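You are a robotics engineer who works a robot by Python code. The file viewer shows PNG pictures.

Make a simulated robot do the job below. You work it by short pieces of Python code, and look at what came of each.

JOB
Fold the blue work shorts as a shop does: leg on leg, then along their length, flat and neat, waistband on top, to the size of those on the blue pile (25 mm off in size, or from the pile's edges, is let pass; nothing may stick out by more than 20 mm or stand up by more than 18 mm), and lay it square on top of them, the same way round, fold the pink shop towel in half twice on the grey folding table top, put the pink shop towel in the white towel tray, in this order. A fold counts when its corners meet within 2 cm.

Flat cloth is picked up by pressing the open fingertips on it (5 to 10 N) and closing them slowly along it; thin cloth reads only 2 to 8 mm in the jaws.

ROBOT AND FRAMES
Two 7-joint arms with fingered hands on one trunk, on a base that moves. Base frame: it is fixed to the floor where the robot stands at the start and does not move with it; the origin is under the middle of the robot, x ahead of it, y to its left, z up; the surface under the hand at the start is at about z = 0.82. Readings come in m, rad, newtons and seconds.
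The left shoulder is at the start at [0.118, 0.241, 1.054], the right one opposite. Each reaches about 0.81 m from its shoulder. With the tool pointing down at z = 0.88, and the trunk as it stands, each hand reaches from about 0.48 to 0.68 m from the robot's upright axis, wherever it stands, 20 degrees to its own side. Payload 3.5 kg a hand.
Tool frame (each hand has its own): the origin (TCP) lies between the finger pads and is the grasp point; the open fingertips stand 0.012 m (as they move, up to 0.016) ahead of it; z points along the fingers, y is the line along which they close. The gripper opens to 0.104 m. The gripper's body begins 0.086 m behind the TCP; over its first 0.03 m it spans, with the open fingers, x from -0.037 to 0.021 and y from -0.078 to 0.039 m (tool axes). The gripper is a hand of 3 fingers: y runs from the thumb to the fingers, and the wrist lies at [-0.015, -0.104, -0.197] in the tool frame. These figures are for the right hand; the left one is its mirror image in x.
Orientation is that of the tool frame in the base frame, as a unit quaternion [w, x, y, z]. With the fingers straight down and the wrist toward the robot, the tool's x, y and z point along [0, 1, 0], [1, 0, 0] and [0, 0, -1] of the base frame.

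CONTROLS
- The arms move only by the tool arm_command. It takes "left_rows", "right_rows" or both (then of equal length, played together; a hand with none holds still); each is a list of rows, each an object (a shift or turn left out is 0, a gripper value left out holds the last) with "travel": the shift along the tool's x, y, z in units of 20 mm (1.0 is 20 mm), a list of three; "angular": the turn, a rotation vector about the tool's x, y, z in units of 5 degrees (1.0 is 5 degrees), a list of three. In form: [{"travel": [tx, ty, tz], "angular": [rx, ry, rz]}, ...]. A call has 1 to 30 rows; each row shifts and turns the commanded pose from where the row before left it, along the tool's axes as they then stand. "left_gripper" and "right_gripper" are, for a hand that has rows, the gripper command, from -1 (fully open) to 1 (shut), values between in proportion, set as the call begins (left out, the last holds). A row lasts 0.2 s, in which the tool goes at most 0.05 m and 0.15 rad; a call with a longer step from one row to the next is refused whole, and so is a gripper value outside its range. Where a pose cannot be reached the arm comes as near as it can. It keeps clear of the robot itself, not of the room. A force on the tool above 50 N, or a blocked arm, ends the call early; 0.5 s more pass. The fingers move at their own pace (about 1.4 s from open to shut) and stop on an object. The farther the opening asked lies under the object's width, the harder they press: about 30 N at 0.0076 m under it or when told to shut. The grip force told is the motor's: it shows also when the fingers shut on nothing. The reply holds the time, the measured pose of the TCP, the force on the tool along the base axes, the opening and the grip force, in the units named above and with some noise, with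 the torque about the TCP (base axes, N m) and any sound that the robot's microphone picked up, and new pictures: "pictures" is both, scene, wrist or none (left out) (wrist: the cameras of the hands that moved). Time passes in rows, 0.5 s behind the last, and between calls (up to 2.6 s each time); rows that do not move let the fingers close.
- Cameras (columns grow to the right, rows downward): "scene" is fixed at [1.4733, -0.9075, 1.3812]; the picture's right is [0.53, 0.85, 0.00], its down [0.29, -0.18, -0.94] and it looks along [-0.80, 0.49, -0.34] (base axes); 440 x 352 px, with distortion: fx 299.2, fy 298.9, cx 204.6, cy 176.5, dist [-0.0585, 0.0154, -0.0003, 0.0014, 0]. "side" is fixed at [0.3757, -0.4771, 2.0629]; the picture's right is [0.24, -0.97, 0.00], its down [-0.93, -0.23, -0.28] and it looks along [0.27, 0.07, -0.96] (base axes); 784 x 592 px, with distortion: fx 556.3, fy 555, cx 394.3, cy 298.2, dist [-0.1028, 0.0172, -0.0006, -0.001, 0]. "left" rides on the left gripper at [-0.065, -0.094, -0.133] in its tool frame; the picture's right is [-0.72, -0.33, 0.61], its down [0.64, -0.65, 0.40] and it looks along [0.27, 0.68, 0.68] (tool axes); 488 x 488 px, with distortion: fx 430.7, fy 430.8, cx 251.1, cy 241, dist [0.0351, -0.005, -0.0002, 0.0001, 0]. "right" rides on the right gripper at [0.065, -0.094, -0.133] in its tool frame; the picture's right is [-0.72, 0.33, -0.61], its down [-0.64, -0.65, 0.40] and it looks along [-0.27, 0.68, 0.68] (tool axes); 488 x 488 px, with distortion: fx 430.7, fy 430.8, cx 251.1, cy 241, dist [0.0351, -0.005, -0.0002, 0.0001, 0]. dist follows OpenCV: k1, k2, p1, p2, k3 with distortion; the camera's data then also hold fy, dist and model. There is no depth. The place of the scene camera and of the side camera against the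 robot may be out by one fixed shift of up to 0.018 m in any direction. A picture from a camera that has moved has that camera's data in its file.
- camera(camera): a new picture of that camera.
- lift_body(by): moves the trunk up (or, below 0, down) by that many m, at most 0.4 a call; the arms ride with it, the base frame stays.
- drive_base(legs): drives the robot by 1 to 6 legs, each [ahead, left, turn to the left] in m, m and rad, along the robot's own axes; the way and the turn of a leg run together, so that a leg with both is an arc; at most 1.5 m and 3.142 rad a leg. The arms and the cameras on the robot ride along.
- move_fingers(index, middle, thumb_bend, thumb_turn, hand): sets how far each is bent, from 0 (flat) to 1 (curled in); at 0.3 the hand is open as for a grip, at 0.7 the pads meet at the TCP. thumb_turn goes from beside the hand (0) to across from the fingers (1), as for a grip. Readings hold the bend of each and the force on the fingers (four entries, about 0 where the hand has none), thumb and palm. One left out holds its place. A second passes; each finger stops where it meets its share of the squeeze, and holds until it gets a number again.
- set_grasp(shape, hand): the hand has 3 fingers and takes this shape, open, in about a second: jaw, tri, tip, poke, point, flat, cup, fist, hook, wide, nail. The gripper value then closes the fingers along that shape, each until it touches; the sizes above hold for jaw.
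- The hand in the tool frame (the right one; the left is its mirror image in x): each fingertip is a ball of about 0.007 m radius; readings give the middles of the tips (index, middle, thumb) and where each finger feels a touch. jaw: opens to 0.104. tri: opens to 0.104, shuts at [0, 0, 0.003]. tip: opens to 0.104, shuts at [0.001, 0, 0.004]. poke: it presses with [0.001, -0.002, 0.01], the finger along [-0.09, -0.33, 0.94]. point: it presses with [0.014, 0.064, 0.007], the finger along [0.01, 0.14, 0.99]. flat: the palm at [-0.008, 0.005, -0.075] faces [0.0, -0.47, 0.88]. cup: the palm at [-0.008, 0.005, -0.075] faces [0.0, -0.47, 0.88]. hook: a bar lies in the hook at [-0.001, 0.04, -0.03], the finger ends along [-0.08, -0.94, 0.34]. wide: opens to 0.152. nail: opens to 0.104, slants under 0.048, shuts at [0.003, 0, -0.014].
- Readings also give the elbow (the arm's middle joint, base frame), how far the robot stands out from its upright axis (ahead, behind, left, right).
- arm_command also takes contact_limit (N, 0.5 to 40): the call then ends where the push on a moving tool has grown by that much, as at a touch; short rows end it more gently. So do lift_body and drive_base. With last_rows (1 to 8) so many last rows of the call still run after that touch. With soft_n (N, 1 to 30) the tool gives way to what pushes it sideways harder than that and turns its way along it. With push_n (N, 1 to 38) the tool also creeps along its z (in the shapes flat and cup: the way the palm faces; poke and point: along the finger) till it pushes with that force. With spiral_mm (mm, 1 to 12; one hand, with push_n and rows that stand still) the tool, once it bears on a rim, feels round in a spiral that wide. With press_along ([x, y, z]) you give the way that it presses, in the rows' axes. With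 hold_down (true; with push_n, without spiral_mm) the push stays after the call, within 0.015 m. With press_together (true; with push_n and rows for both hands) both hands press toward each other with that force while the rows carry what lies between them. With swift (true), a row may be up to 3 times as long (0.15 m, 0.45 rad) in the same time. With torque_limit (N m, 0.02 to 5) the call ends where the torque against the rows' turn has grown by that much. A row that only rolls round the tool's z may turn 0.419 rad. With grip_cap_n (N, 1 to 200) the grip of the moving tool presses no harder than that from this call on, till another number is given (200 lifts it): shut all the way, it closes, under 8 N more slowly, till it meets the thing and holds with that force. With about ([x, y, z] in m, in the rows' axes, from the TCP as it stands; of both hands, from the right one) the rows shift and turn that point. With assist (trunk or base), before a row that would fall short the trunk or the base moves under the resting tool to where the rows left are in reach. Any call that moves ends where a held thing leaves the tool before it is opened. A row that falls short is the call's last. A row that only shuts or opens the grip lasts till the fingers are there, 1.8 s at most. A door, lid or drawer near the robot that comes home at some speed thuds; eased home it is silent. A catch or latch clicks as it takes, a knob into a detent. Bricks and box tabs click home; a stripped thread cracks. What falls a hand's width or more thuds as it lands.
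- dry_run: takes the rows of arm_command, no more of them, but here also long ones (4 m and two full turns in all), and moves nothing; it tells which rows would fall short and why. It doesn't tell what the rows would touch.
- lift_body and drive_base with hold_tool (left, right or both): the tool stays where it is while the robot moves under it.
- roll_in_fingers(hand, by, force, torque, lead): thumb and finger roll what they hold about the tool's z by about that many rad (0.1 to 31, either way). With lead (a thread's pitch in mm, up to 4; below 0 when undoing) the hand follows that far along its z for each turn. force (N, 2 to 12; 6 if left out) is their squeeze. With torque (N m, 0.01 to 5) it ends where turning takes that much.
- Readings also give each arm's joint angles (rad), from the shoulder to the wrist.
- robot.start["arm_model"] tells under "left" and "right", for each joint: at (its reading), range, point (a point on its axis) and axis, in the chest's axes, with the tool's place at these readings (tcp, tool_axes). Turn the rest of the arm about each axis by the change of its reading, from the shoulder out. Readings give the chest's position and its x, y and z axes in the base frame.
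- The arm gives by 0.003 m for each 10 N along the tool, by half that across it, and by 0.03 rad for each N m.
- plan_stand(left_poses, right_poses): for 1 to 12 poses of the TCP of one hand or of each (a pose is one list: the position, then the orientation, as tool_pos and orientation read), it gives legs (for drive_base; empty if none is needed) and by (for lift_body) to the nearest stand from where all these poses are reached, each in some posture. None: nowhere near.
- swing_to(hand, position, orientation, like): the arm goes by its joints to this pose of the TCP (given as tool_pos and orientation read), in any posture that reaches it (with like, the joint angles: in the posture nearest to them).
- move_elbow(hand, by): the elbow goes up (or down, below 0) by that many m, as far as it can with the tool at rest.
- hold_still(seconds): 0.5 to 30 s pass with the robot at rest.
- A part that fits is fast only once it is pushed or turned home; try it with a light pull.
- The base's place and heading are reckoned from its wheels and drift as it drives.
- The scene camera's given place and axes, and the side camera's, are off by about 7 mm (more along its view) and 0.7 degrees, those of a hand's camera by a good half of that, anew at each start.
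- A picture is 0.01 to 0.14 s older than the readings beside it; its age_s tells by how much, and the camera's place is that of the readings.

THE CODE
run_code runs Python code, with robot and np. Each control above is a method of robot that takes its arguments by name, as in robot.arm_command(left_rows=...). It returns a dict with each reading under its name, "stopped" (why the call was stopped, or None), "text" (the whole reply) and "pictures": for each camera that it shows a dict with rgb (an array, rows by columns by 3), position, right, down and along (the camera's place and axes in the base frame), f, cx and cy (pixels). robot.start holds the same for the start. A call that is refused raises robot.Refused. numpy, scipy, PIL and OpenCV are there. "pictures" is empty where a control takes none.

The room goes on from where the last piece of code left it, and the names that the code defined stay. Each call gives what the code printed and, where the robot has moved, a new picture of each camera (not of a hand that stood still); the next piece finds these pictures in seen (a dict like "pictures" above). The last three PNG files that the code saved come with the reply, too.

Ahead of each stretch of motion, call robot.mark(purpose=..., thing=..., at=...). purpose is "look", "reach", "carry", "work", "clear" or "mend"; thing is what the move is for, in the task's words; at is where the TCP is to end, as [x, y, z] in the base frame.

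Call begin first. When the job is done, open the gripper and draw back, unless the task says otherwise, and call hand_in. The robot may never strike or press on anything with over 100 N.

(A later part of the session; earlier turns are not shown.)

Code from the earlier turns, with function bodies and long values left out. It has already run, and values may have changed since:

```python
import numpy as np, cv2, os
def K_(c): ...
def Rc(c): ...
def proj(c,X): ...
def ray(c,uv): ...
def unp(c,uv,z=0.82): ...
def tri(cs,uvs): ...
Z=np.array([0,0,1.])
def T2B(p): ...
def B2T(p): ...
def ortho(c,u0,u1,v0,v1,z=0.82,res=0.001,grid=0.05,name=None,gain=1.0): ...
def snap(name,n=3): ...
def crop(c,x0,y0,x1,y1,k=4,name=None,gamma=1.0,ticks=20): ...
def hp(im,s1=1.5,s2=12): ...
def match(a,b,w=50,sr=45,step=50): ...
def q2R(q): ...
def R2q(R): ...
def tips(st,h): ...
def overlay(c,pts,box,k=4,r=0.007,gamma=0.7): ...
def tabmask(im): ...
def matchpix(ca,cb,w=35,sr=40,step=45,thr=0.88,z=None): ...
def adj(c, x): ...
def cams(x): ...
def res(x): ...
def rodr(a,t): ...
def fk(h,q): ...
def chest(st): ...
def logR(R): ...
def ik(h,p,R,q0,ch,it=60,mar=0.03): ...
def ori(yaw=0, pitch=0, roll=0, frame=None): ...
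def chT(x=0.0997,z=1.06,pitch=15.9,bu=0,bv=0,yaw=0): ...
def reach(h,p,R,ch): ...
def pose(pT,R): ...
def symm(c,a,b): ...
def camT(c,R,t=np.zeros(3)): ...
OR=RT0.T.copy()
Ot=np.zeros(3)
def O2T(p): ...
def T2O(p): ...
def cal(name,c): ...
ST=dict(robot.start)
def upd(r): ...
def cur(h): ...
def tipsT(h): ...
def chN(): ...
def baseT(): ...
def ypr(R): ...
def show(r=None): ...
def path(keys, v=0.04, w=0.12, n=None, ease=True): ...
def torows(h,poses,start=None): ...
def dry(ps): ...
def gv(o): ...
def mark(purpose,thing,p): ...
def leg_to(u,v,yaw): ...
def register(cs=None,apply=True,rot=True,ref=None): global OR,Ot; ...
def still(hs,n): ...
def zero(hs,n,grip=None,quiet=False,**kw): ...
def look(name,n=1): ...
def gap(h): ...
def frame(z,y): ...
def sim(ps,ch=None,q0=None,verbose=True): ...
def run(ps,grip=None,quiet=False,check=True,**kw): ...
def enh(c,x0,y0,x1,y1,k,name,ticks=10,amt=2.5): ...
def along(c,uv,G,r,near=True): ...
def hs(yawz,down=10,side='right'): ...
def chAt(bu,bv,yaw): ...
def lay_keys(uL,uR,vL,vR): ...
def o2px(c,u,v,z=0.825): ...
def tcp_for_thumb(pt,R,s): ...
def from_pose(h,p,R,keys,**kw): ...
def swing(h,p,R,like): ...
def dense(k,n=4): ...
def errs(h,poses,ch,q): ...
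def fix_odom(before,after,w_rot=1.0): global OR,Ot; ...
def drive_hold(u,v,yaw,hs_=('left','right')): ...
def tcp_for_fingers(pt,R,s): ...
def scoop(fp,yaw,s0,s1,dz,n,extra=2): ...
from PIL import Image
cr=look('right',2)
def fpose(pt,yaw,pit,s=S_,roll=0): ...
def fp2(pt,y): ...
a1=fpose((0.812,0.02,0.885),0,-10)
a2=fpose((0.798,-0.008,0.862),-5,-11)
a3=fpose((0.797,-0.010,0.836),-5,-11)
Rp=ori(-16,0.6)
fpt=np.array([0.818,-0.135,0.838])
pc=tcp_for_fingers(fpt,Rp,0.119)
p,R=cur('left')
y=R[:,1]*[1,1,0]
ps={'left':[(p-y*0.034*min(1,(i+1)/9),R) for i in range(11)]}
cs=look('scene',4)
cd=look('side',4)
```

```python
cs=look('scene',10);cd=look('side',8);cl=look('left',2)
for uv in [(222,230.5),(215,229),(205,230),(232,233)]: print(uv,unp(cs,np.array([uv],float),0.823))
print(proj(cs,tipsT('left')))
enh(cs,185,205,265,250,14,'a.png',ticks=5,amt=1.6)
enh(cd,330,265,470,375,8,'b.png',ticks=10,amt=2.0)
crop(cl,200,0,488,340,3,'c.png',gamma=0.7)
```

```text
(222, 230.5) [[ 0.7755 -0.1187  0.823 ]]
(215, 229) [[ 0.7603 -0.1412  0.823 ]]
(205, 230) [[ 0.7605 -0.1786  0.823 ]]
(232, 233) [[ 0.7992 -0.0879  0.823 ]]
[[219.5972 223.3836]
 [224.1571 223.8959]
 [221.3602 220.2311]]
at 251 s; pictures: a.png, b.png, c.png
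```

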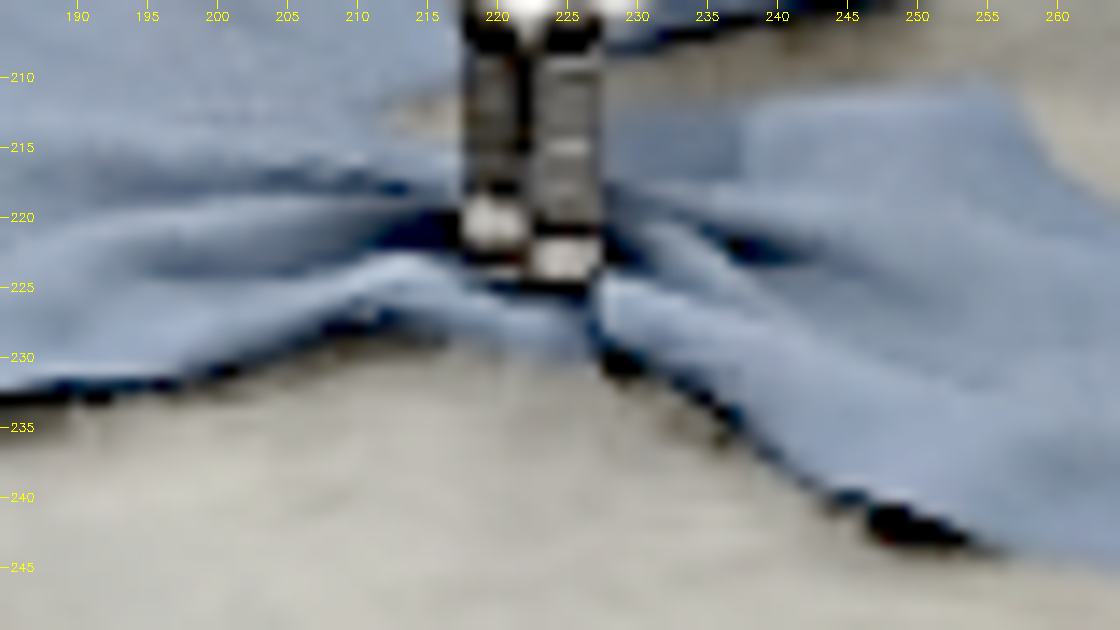

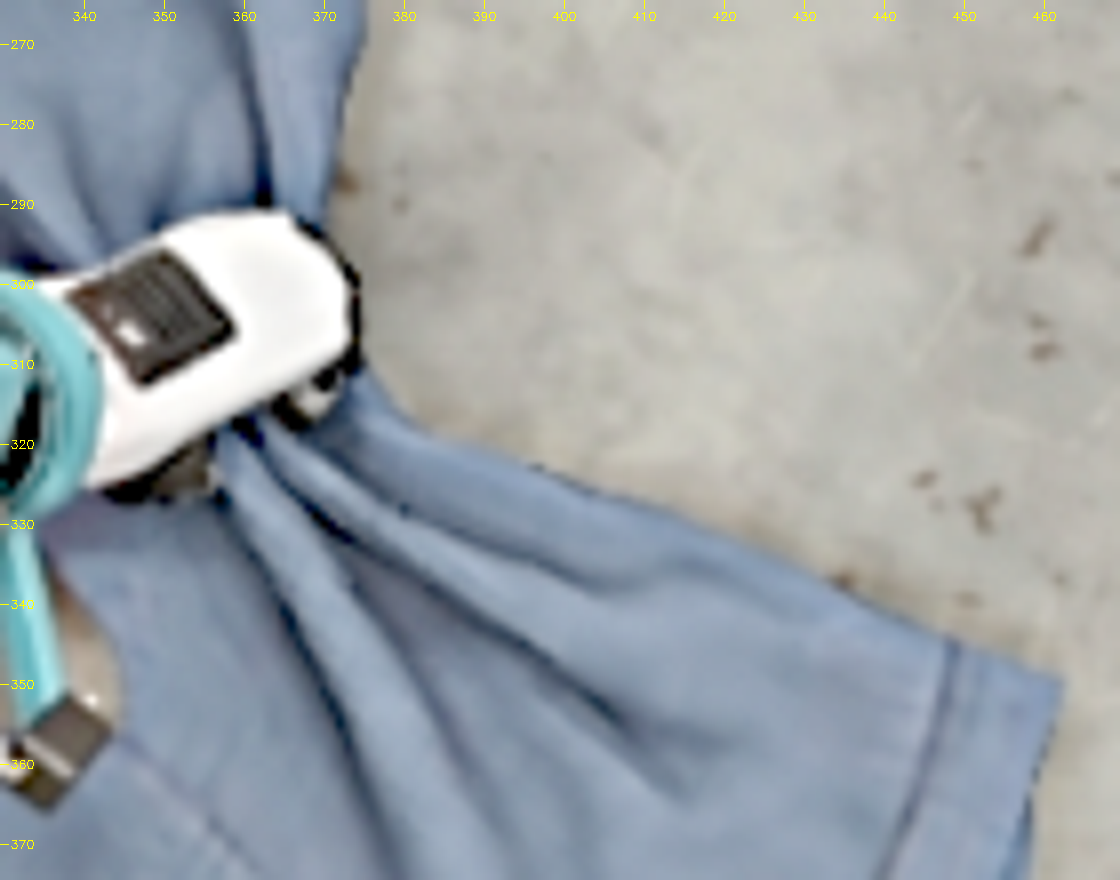

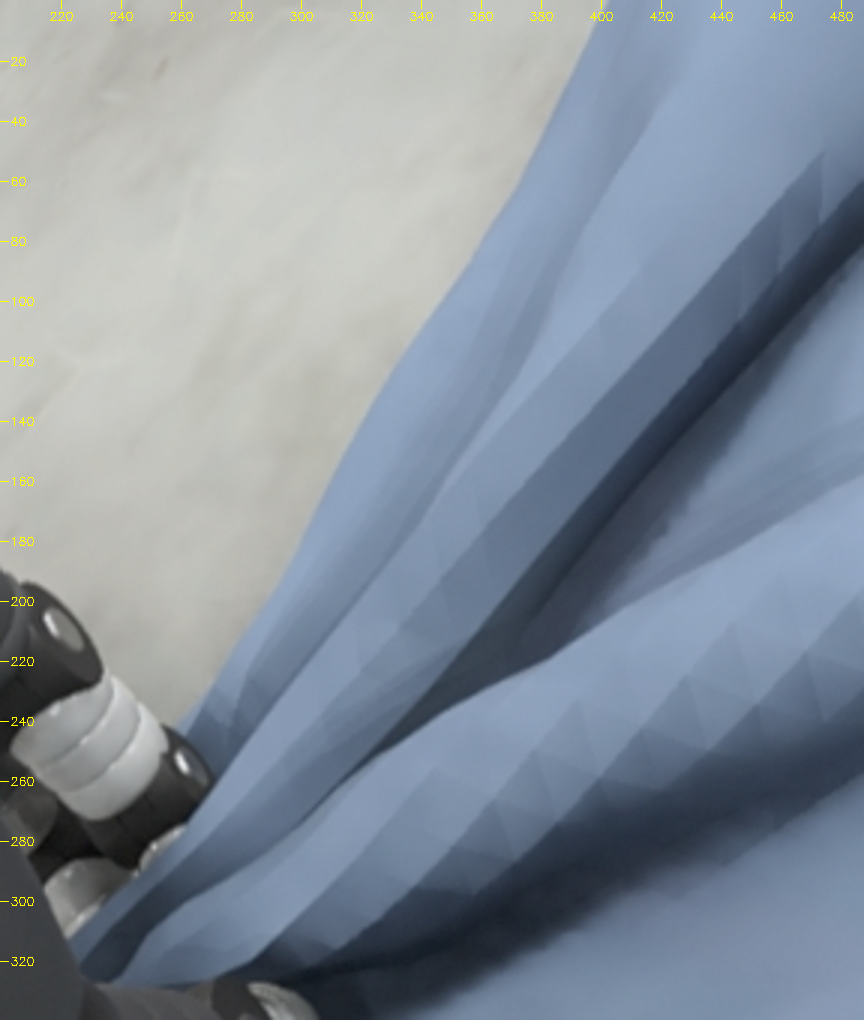

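```python
p,R=cur('left');y=R[:,1]*[1,1,0]
ps={'left':[(p+y*0.030*min(1,(i+1)/7),R) for i in range(11)]}
r=run(ps,grip={'left':-1},push_n=6)
print(tipsT('left'),gap('left'))
cl=look('left',2);cs=look('scene',4);cd=look('side',4)
enh(cs,130,165,300,265,7,'a.png',ticks=10,amt=1.6)
ortho(cd,0.25,1.0,-0.5,0.3,0.825,name='b.png',gain=1.3)
```

```text
left [ 0.756  -0.1169  0.8317] [-16.    0.8  -0.3] F [-0.1 -1.3  6.4] open 0.0961 grip 0.2 ff [0.0, 0.1, 0.0, 0.0, 0.0, 0.0] elb [0.57 0.19 1.03]
right [ 0.4391 -0.3588  0.8495] [45.  14.8 -0.3] F [ 0.   0.5 -0.8] open 0.0001 grip 30.2 ff [0.0, 0.0, 0.1, 0.0, 0.1, 0.0] elb [ 0.1  -0.61  1.08]
t 254.2 base [  0.083  -0.035 -20.308] chest [ 0.1709 -0.0716  1.0596]
[[ 0.8102 -0.1393  0.8292]
 [ 0.8162 -0.1232  0.8286]
 [ 0.7006 -0.1001  0.8289]] [0.1162 0.1175]
at 262 s; pictures: scene, left, side, a.png, b.png
```

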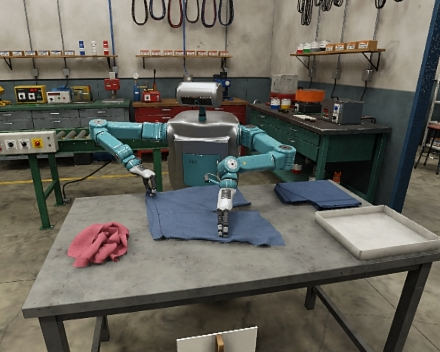

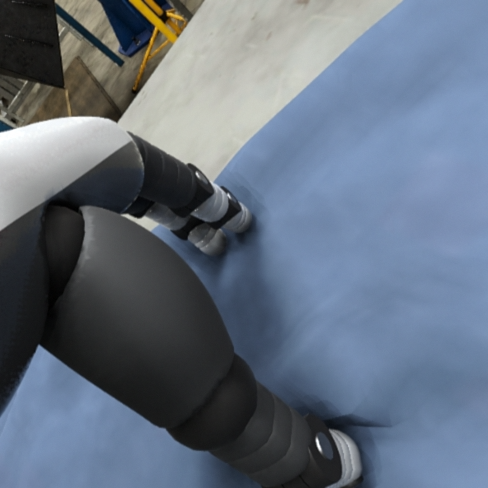

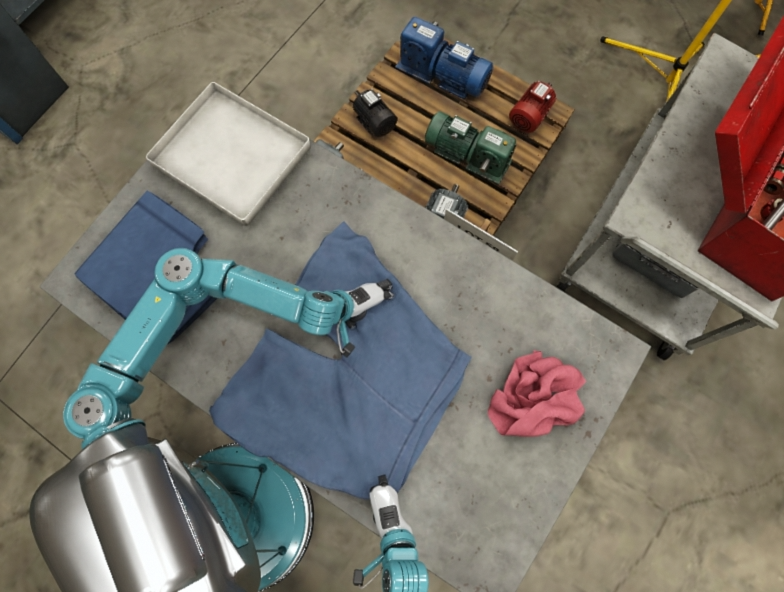

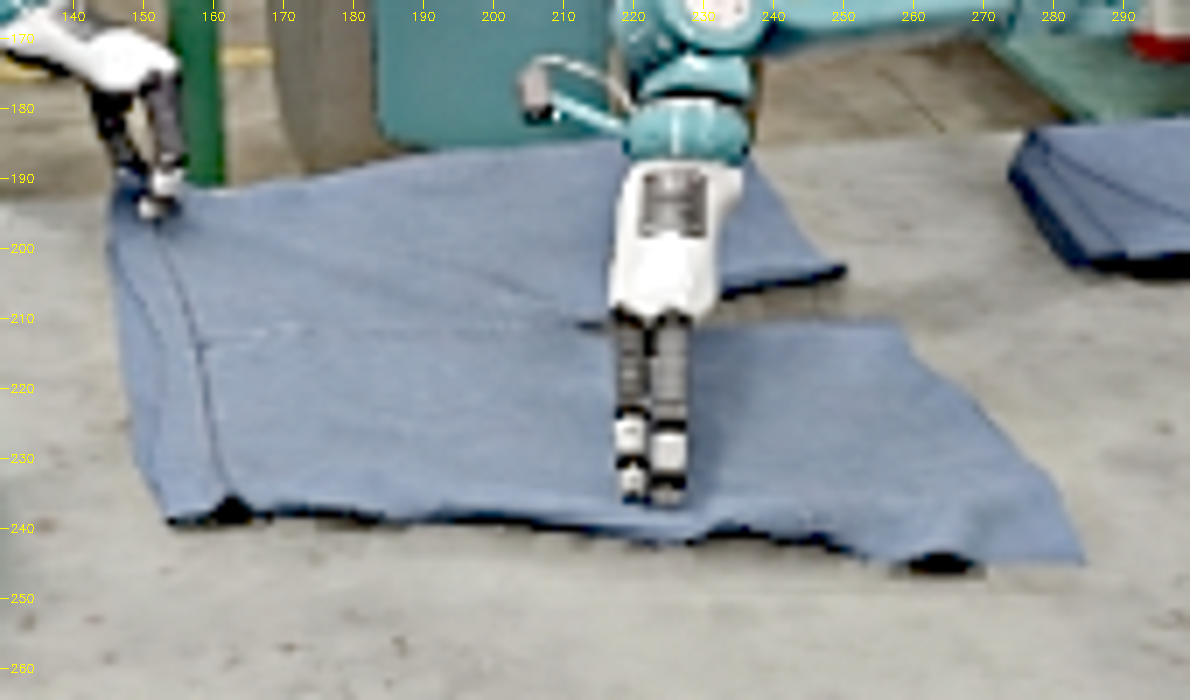

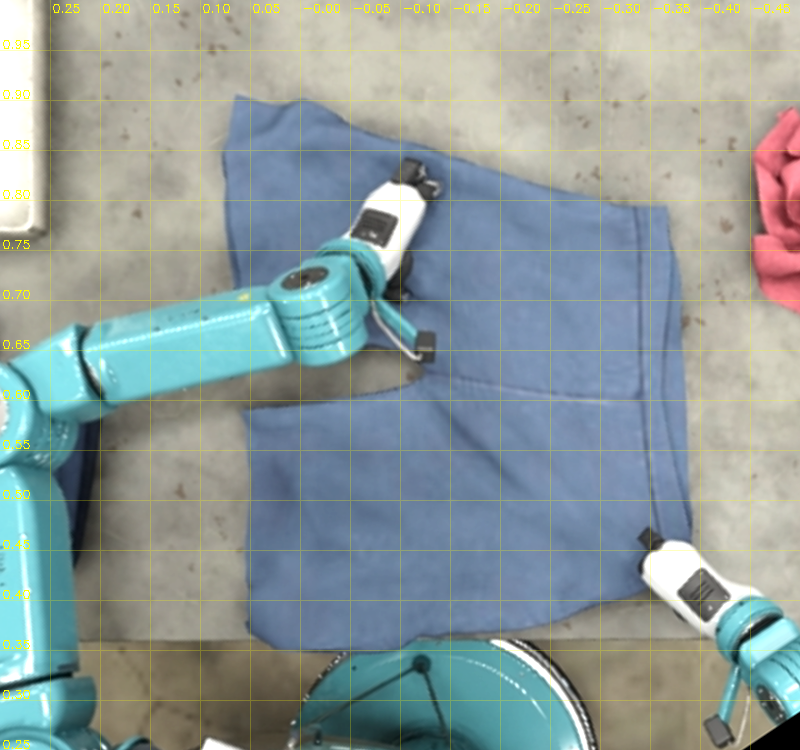

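```python
qL=np.array(ST['left_joint angles']);qR=np.array(ST['right_joint angles'])
pRr,RRr=cur('right')
def sim_drive(b0,b1,q,holds):
    q=dict(q);w=0
    for t in np.linspace(0,1,10):
        bb=np.array(b0)*(1-t)+np.array(b1)*t
        for h,(p_,R_) in holds.items():
            q[h],n,j=ik(h,np.array(p_),R_,q[h],chAt(*bb),it=30,mar=0.01);w=max(w,n)
    return q,w
def rebase(pose,b0,b1):
    # pose riding along with the base from b0 to b1
    Rz=rodr(Z,np.radians(b1[2]-b0[2]));p_,R_=pose
    return (Rz@(np.array(p_)-[b0[0],b0[1],0])+[b1[0],b1[1],0],Rz@R_)
b0=baseT()
for b in [(-0.15,-0.10,0),(-0.10,-0.12,10),(-0.10,-0.16,5),(-0.12,-0.14,0),(-0.08,-0.14,15)]:
  for yw,pt in [(-25,45),(-40,45)]:
    q,w=sim_drive(b0,b,{'right':qR},{'right':(pRr,RRr)})
    G_=((0.345,0.03,0.822),ori(yw,pt));pre=((0.40,0.03,0.90),ori(yw,pt-10))
    st0=rebase(pre,b,b0)
    KL=dense([cur('left'),(cur('left')[0]+[0,0,0.06],cur('left')[1]),st0],6)
    e1,q1,lo1=errs('left',KL,chN(),qL)
    e2,q2,lo2=errs('left',dense([pre,G_],6),chAt(*b),q1)
    print(b,yw,pt,'R err',round(w,4),q['right'].round(2),'L',e1.max().round(4),e2.max().round(4),q2.round(2),'pre now',st0[0].round(2),'lo',round(lo1,2))
```

```text
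(-0.15, -0.1, 0) -25 45 R err 0.0003 [-0.94  1.99  0.99  1.82  1.98 -0.41 -0.42] L 0.0001 0.0 [ 1.1   1.11 -1.53  2.44 -0.63 -0.93  1.64] pre now [ 0.64 -0.1   0.9 ] lo 1.0
(-0.15, -0.1, 0) -40 45 R err 0.0003 [-0.94  1.99  0.99  1.82  1.98 -0.41 -0.42] L 0.0001 0.0 [ 0.73  1.17 -1.02  2.33 -0.52 -0.37  1.51] pre now [ 0.64 -0.1   0.9 ] lo 1.0
(-0.1, -0.12, 10) -25 45 R err 0.0001 [-0.75  1.48  0.92  2.17  1.57 -0.6  -0.14] L 0.0001 0.0 [ 1.07  1.   -1.52  2.46 -0.6  -0.86  1.53] pre now [ 0.59 -0.16  0.9 ] lo 0.99
(-0.1, -0.12, 10) -40 45 R err 0.0001 [-0.75  1.48  0.92  2.17  1.57 -0.6  -0.14] L 0.0001 0.0 [ 0.78  1.06 -1.09  2.34 -0.27 -0.32  1.2 ] pre now [ 0.59 -0.16  0.9 ] lo 1.0
(-0.1, -0.16, 5) -25 45 R err 0.0001 [-0.81  1.81  0.88  2.18  1.33 -0.44  0.26] L 0.0001 0.0092 [ 0.97  1.28 -1.46  2.49 -0.79 -0.75  1.76] pre now [ 0.62 -0.08  0.9 ] lo 1.0
(-0.1, -0.16, 5) -40 45 R err 0.0001 [-0.81  1.81  0.88  2.18  1.33 -0.44  0.26] L 0.0001 0.0002 [ 0.35  1.26 -0.66  2.37 -0.69 -0.18  1.65] pre now [ 0.62 -0.08  0.9 ] lo 1.0
(-0.12, -0.14, 0) -25 45 R err 0.0003 [-0.85  2.01  0.89  2.    1.59 -0.34  0.04] L 0.0001 0.0119 [ 1.01  1.3  -1.53  2.49 -0.81 -0.84  1.8 ] pre now [ 0.63 -0.06  0.9 ] lo 1.0
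(-0.12, -0.14, 0) -40 45 R err 0.0003 [-0.85  2.01  0.89  2.    1.59 -0.34  0.04] L 0.0001 0.0001 [ 0.6   1.38 -0.98  2.38 -0.99 -0.35  2.01] pre now [ 0.63 -0.06  0.9 ] lo 1.0
(-0.08, -0.14, 15) -25 45 R err 0.0001 [-0.75  1.25  0.98  2.32  1.46 -0.73 -0.08] L 0.0001 0.0 [ 1.03  0.98 -1.47  2.45 -0.57 -0.76  1.47] pre now [ 0.57 -0.17  0.9 ] lo 0.99
(-0.08, -0.14, 15) -40 45 R err 0.0001 [-0.75  1.25  0.98  2.32  1.46 -0.73 -0.08] L 0.0001 0.0 [ 0.81  1.03 -1.1   2.33 -0.1  -0.25  1.02] pre now [ 0.57 -0.17  0.9 ] lo 1.0
at 262 s; pictures: none, as the robot has not moved
```

```python
b1=(-0.08,-0.14,15)
pre=((0.41,0.02,0.92),ori(-28,32));st0=rebase(pre,b1,baseT())
p,R=cur('left')
ps=path({'left':[(p+[0,0,0.03],R),st0]},v=0.04)
sim(ps)
mark('reach','blue work shorts',pre[0])
r=run(ps,quiet=True)
r=drive_hold(*b1,hs_=('right',))
print(ST['left_joint angles'],ST['right_joint angles'])
cl=look('left',2);cr=look('right',2);cs=look('scene',4);cd=look('side',4)
register([cl,cr],apply=False)
enh(cs,130,165,300,265,7,'a.png',ticks=10,amt=1.6)
ortho(cd,0.25,1.0,-0.5,0.3,0.825,name='b.png',gain=1.3)
```

```text
sim left err 0.0001 lowest joint over table 1.011 q [ 1.63  0.85 -1.42  2.34  0.48 -0.85  1.09] elbow [0.55 0.27 1.01]
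Traceback (most recent call last):
  File "code100", line 7, in <module>
    r=run(ps,quiet=True)
  File "code28", line 9, in run
    r=upd(robot.arm_command(**a,**kw))
          ~~~~~~~~~~~~~~~~~^^^^^^^^^^
Refused: row 7 steps farther than a row can; nothing moved
at 264 s; pictures: scene, side
```

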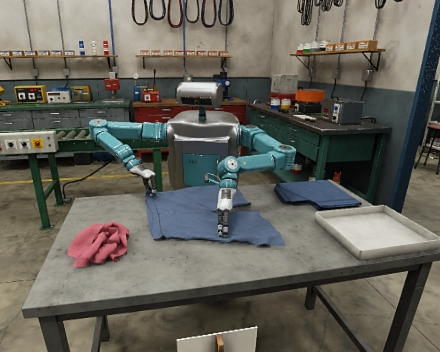

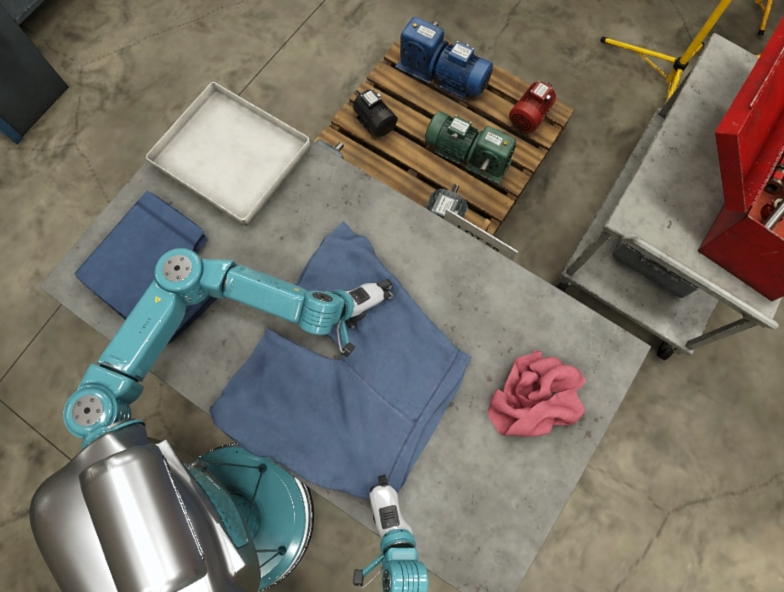

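```python
_path0=path
def path(keys,v=0.04,w=0.12,n=None,ease=True):
    out=_path0(keys,v=v,w=w,n=n,ease=ease)
    for _ in range(20):
        ok=True
        for h,P_ in out.items():
            Q=[cur(h)]+P_
            for (a,Ra),(b,Rb) in zip(Q[:-1],Q[1:]):
                if np.linalg.norm(a-b)>0.046 or np.linalg.norm(logR(Ra.T@Rb))>0.135: ok=False
        if ok: break
        out=_path0(keys,v=v,w=w,n=len(next(iter(out.values())))+1,ease=ease)
    return out
ps=path({'left':[(p+[0,0,0.03],R),st0]},v=0.04)
r=run(ps,quiet=True)
r=drive_hold(*b1,hs_=('right',))
print(ST['left_joint angles'],ST['right_joint angles'])
cl=look('left',2);cr=look('right',2);cs=look('scene',4);cd=look('side',4)
register([cl,cr],apply=False)
enh(cs,130,165,300,265,7,'a.png',ticks=10,amt=1.6)
ortho(cd,0.25,1.0,-0.5,0.3,0.825,name='b.png',gain=1.3)
```

```text
odom fix [-0.005  -0.0095  0.    ]
left [0.4046 0.0192 0.9188] [-26.9  31.5  -0.3] F [1.1 0.4 0.5] open 0.1019 grip 0.0 ff [0.1, 0.0, 0.0, 0.1, 0.0, 0.0] elb [0.11 0.36 1.01]
right [ 0.4393 -0.3587  0.8491] [45.8 14.8 -0.3] F [ 0.9  0.  -0.7] open 0.0001 grip 30.0 ff [0.0, 0.1, 0.1, 0.0, 0.0, 0.0] elb [ 0.12 -0.65  1.  ]
t 275.2 base [-0.084 -0.153 16.132] chest [ 0.0071 -0.1247  1.0588]
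[1.63, 0.836, -1.415, 2.337, 0.496, -0.857, 1.079] [-0.78, 1.251, 0.998, 2.323, 1.452, -0.714, -0.068]
register 4 [ 0.0117 -0.0025  0.0001] rms 0.0004850580901085822
at 275 s; pictures: scene, right, left, side, a.png, b.png
```

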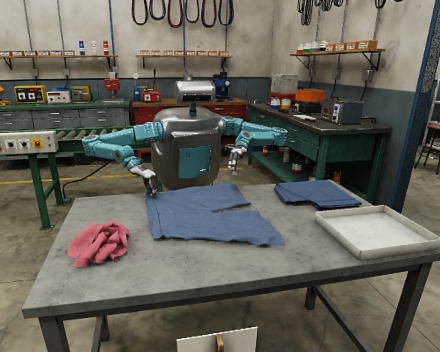

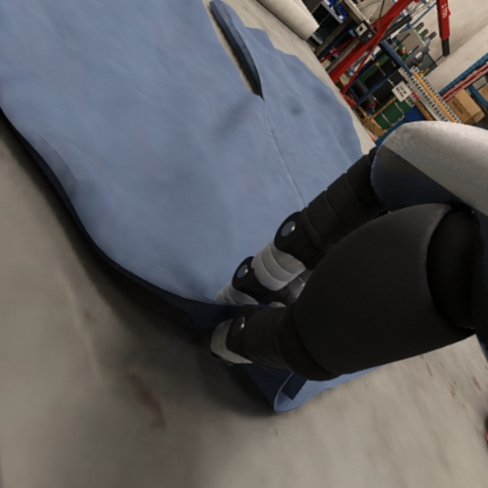

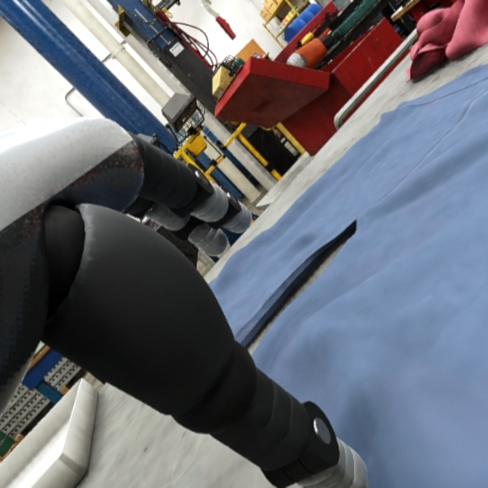

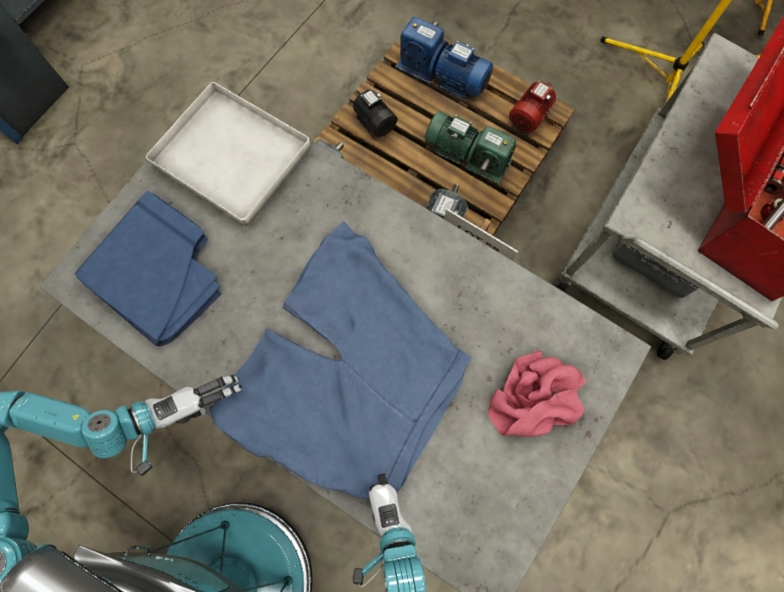

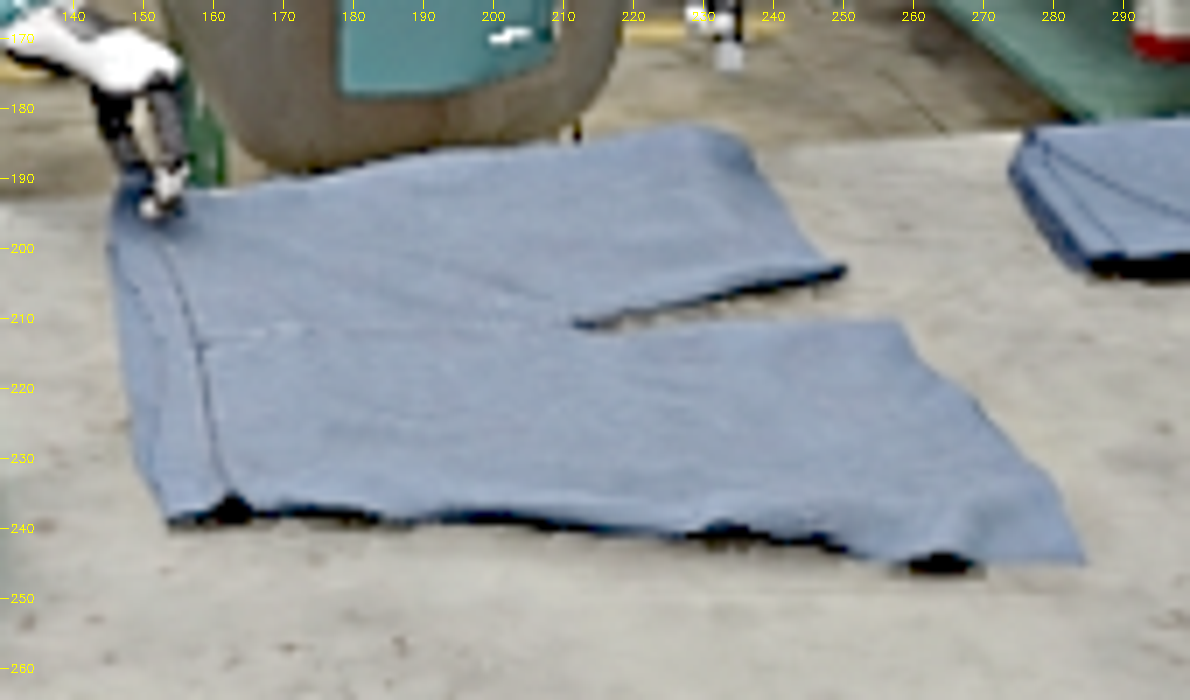

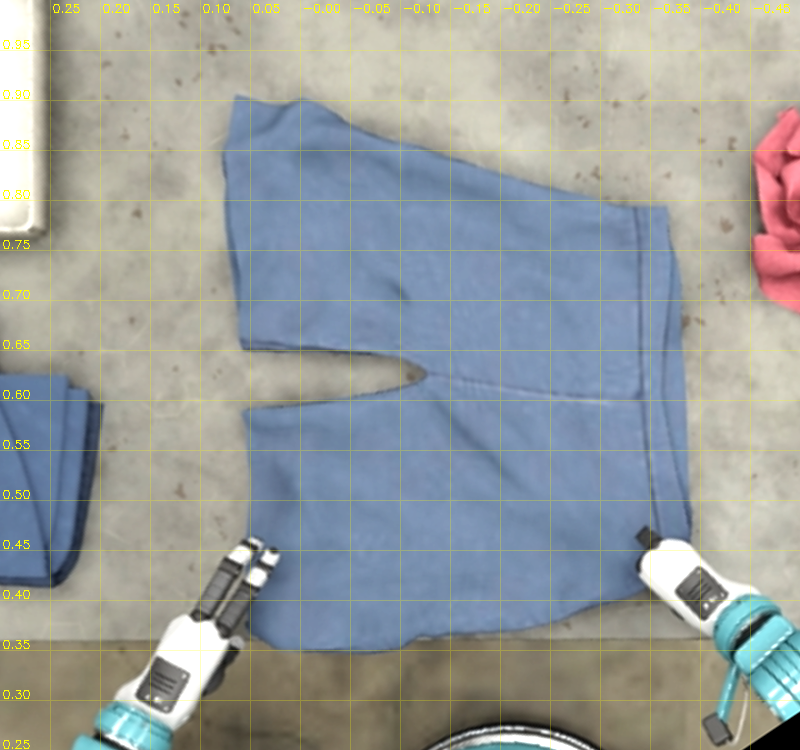

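```python
def rot_odom(deg,about):
    global OR,Ot
    Rz=rodr(Z,np.radians(deg));c3=np.r_[about[:2],0]
    OR=Rz@OR;Ot=Rz@(Ot-c3)+c3
rot_odom(-0.8,cur('right')[0]);show()
def drive_hold(u,v,yaw,hs_=('left','right')):
    b=[cur(h) for h in hs_]
    r=upd(robot.drive_base(legs=[leg_to(u,v,yaw)],hold_tool='both' if len(hs_)==2 else hs_[0]))
    if not r.get('stopped'):
        if len(hs_)==1:
            a=cur(hs_[0]);d=np.degrees(logR(b[0][1]@a[1].T)[2]);rot_odom(0.85*d,a[0]);print('rot',d)
        fix_odom([x[0] for x in b],[cur(h)[0] for h in hs_])
    show(r);return r
cl=look('left',2);cr=look('right',2);cd=look('side',8);cs=look('scene',6)
register([cl,cr],apply=False)
im=overlay(cd,tipsT('left'),(180,355,300,490),8);Image.fromarray(im).save('a.png')
im=overlay(cs,list(tipsT('left'))+list(tipsT('right')),(135,135,260,210),8);Image.fromarray(im).save('b.png')
im=overlay(cd,tipsT('right'),(340,450,430,540),8);Image.fromarray(im).save('c.png')
```

```text
left [0.4098 0.0197 0.9188] [-27.7  31.5  -0.3] F [1.1 0.4 0.5] open 0.1019 grip 0.0 ff [0.1, 0.0, 0.0, 0.1, 0.0, 0.0] elb [0.12 0.37 1.01]
right [ 0.4393 -0.3587  0.8491] [45.  14.8 -0.3] F [ 0.9  0.  -0.7] open 0.0001 grip 30.0 ff [0.0, 0.1, 0.1, 0.0, 0.0, 0.0] elb [ 0.12 -0.65  1.  ]
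t 275.2 base [-0.081 -0.146 15.332] chest [ 0.0104 -0.1187  1.0588]
register 6 [0.0126 0.0015 0.0023] rms 0.001863435911192904
at 275 s; pictures: a.png, b.png, c.png
```

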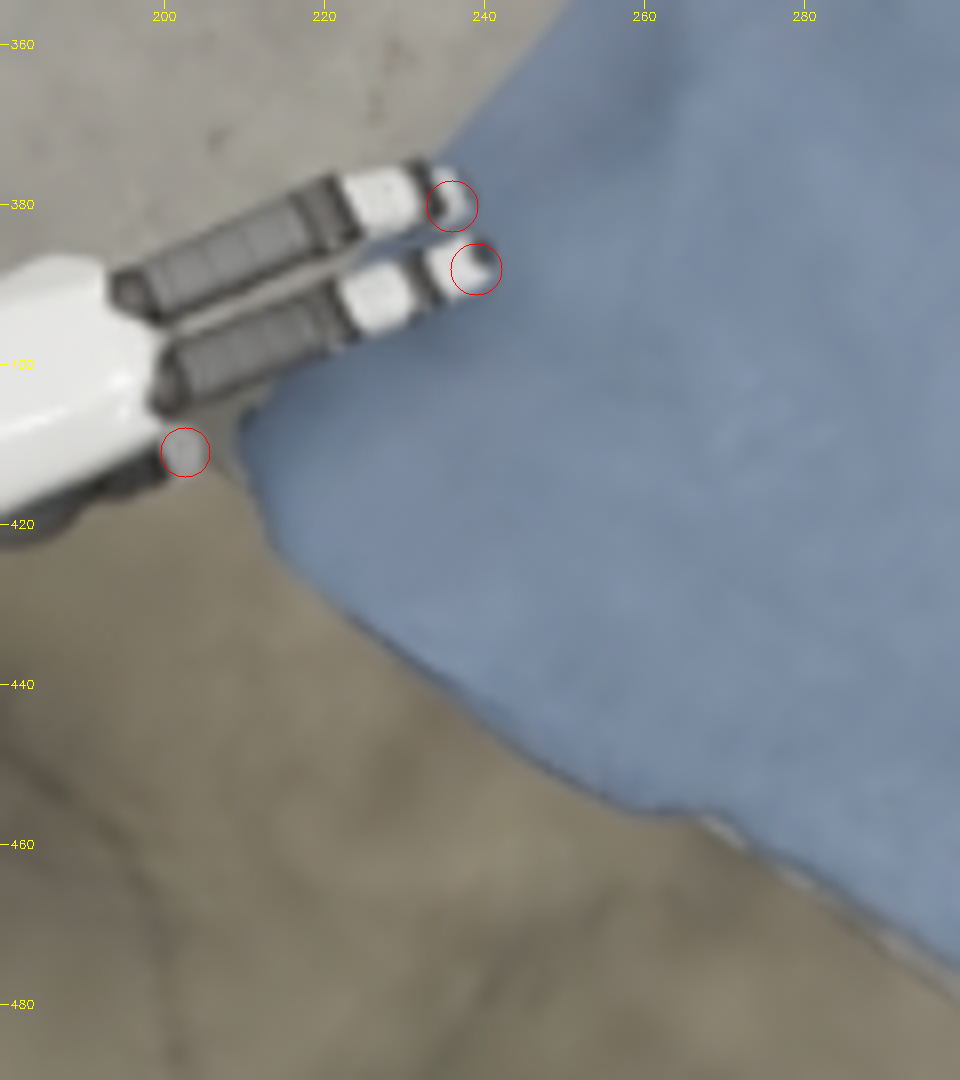

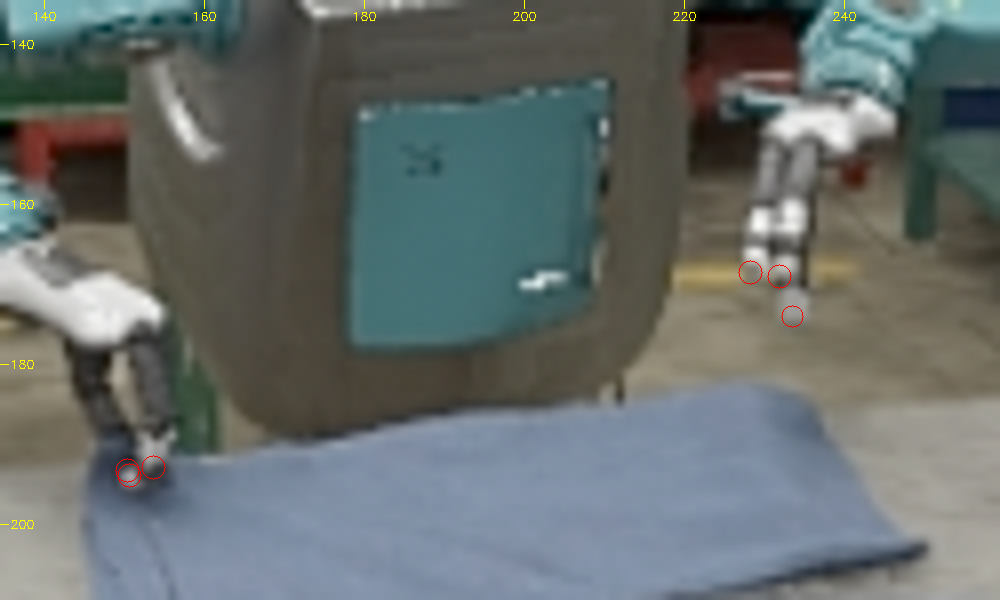

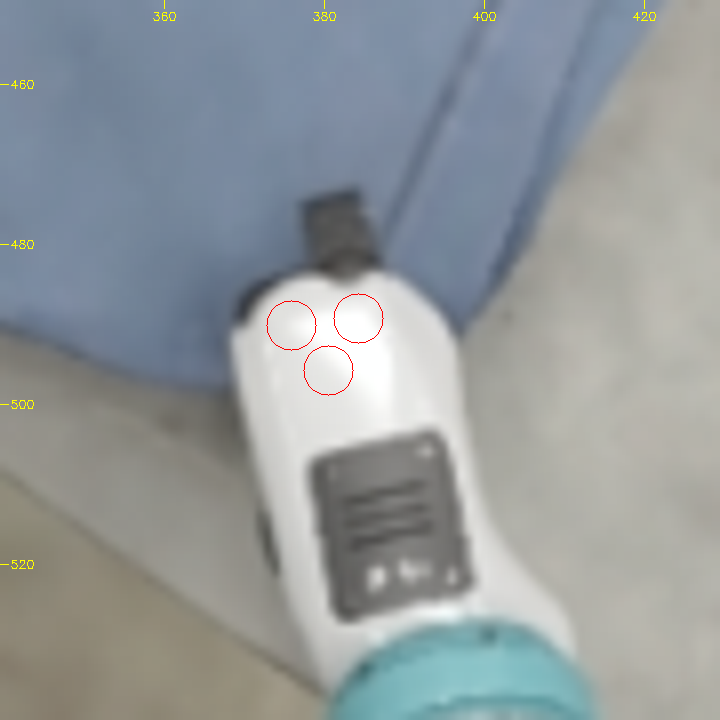

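```python
for yw,pt in [(-20,62),(-28,62),(-35,62)]:
    ps=path({'left':[((0.345,0.04,0.905),ori((yw-28)/2,45)),((0.305,0.055,0.83),ori(yw,pt))]},v=0.03)
    o=sim(ps);dry(ps)
    sim({'left':dense([ps['left'][-1],((0.345,0.03,0.81),ori(yw,pt+5))])},None,o)
```

```text
sim left err 0.0283 lowest joint over table 9 q [ 0.54  1.07 -1.25  2.41 -1.41 -0.75  1.94] elbow [-0.05  0.37  0.89]
dry: 7 rows; left hand would fall short: row 2, 3, 4, 5, 6, 7 (row 2: joint 4 at its end (1 is at the shoulder); short by 0.006 m and 0.017 rad; another posture of the arm reaches the last pose; with assist the robot looks for a place from which the rows are in reach)
left fingertips at the last pose, as now bent (base frame): [[0.323, -0.076, 0.88], [0.335, -0.064, 0.88], [0.284, -0.036, 0.777]]
sim left err 0.0 lowest joint over table 9 q [ 0.59  0.87 -1.26  2.2  -1.55 -0.74  2.05] elbow [-0.02  0.34  0.85]
sim left err 0.0184 lowest joint over table 9 q [ 0.41  1.09 -1.02  2.36 -1.59 -0.51  2.21] elbow [-0.07  0.38  0.9 ]
dry: 7 rows; left hand would fall short: row 3, 4, 5, 6 (row 3: joint 4 at its end (1 is at the shoulder); short by 0.024 m and 0.087 rad; another posture of the arm reaches the last pose; with assist the robot looks for a place from which the rows are in reach)
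left fingertips at the last pose, as now bent (base frame): [[0.32, -0.079, 0.88], [0.333, -0.068, 0.88], [0.286, -0.033, 0.777]]
sim left err 0.0 lowest joint over table 9 q [ 0.49  0.88 -1.07  2.16 -1.79 -0.52  2.35] elbow [-0.04  0.34  0.85]
sim left err 0.0089 lowest joint over table 9 q [ 0.28  1.06 -0.78  2.31 -2.02 -0.32  2.69] elbow [-0.08  0.37  0.89]
dry: 7 rows; left hand would fall short: row 3, 4 (row 3: joint 4 at its end (1 is at the shoulder); short by 0.018 m and 0.07 rad; another posture of the arm reaches the last pose; with assist the robot looks for a place from which the rows are in reach)
left fingertips at the last pose, as now bent (base frame): [[0.317, -0.08, 0.88], [0.331, -0.072, 0.88], [0.289, -0.031, 0.777]]
sim left err 0.0 lowest joint over table 9 q [ 0.45  0.88 -0.95  2.11 -2.18 -0.39  2.8 ] elbow [-0.04  0.34  0.85]
at 275 s; pictures: scene, side
```

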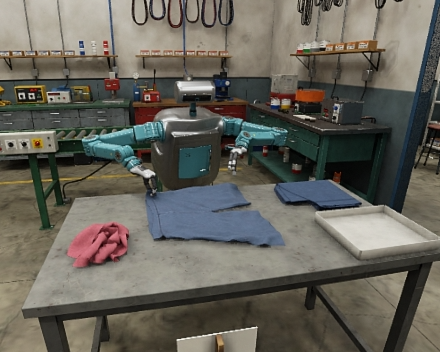

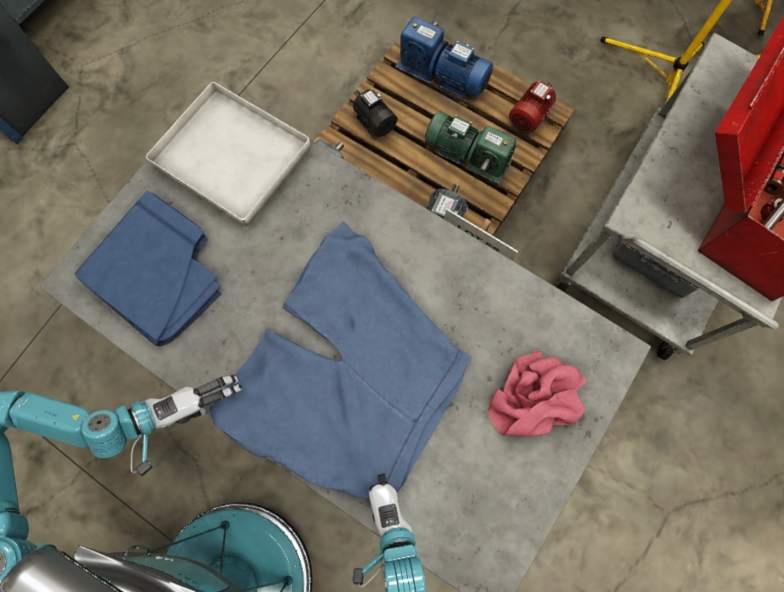

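```python
for k1,k2 in [(((0.372,0.055,0.885),ori(-34,46)),((0.332,0.055,0.825),ori(-30,60))),(((0.372,0.06,0.885),ori(-38,48)),((0.33,0.055,0.82),ori(-32,62)))]:
    ps=path({'left':[k1,k2]},v=0.025)
    o=sim(ps);d=dry(ps)
    print([ (a+b@np.array([0,-0.06,0.002])).round(3)[[0,2]].tolist() for a,b in ps['left']])
    if 'every row' in d['text']: break
```

```text
sim left err 0.0002 lowest joint over table 9 q [ 0.08  0.75 -0.46  2.3  -1.03  0.01  1.58] elbow [-0.1   0.3   0.82]
dry: 7 rows; every row is in reach
left fingertips at the last pose, as now bent (base frame): [[0.346, -0.089, 0.874], [0.359, -0.079, 0.874], [0.311, -0.04, 0.773]]
[[0.361, 0.878], [0.351, 0.862], [0.341, 0.845], [0.331, 0.827], [0.321, 0.806], [0.312, 0.784], [0.308, 0.772]]
at 275 s; pictures: scene, side
```

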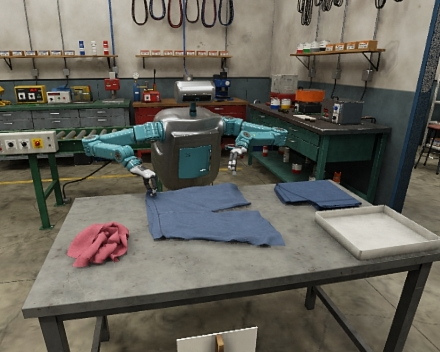

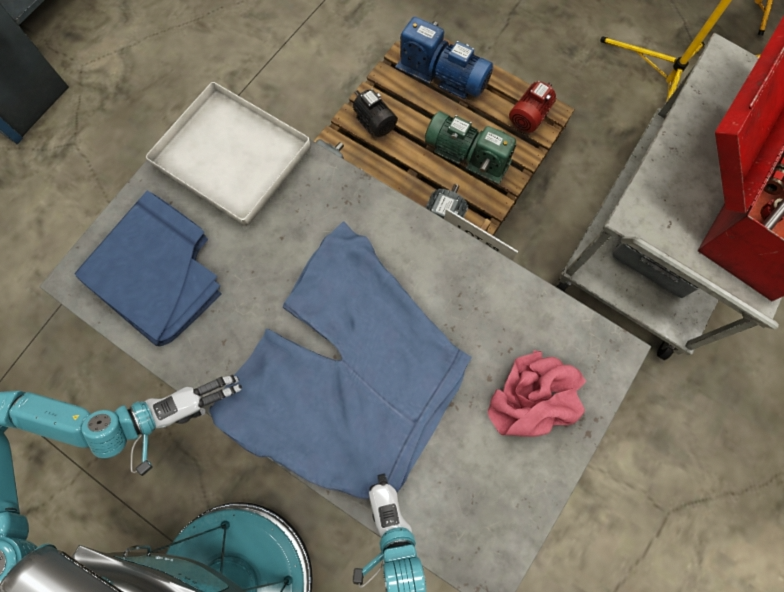

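```python
mark('reach','blue work shorts',k2[0])
r=run(ps)
cl=look('left',2);cd=look('side',4)
print(tipsT('left'))
edge=[np.array([0.36,v_,0.821]) for v_ in np.arange(-0.1,0.13,0.02)]
im=overlay(cl,edge,(100,100,488,488),3,r=0.001,gamma=0.55);Image.fromarray(im).save('a.png')
crop(cd,170,360,290,480,8,'b.png',gamma=0.7)
```

```text
left [0.3328 0.0543 0.8259] [-30.4  60.3   0.2] F [0.6 0.7 0.7] open 0.1019 grip 0.0 ff [0.0, 0.1, 0.0, 0.1, 0.0, 0.0] elb [-0.11  0.3   0.82]
right [ 0.4395 -0.3589  0.8487] [45.  14.9 -0.1] F [0.4 0.4 0.5] open 0.0001 grip 29.9 ff [0.0, 0.0, 0.0, 0.0, 0.0, 0.0] elb [ 0.12 -0.65  1.  ]
t 277.0 base [-0.081 -0.146 15.332] chest [ 0.0106 -0.1189  1.0593]
[[0.3568 0.0326 0.874 ]
 [0.3665 0.047  0.8749]
 [0.3092 0.068  0.7734]]
at 277 s; pictures: scene, left, side, a.png, b.png
```

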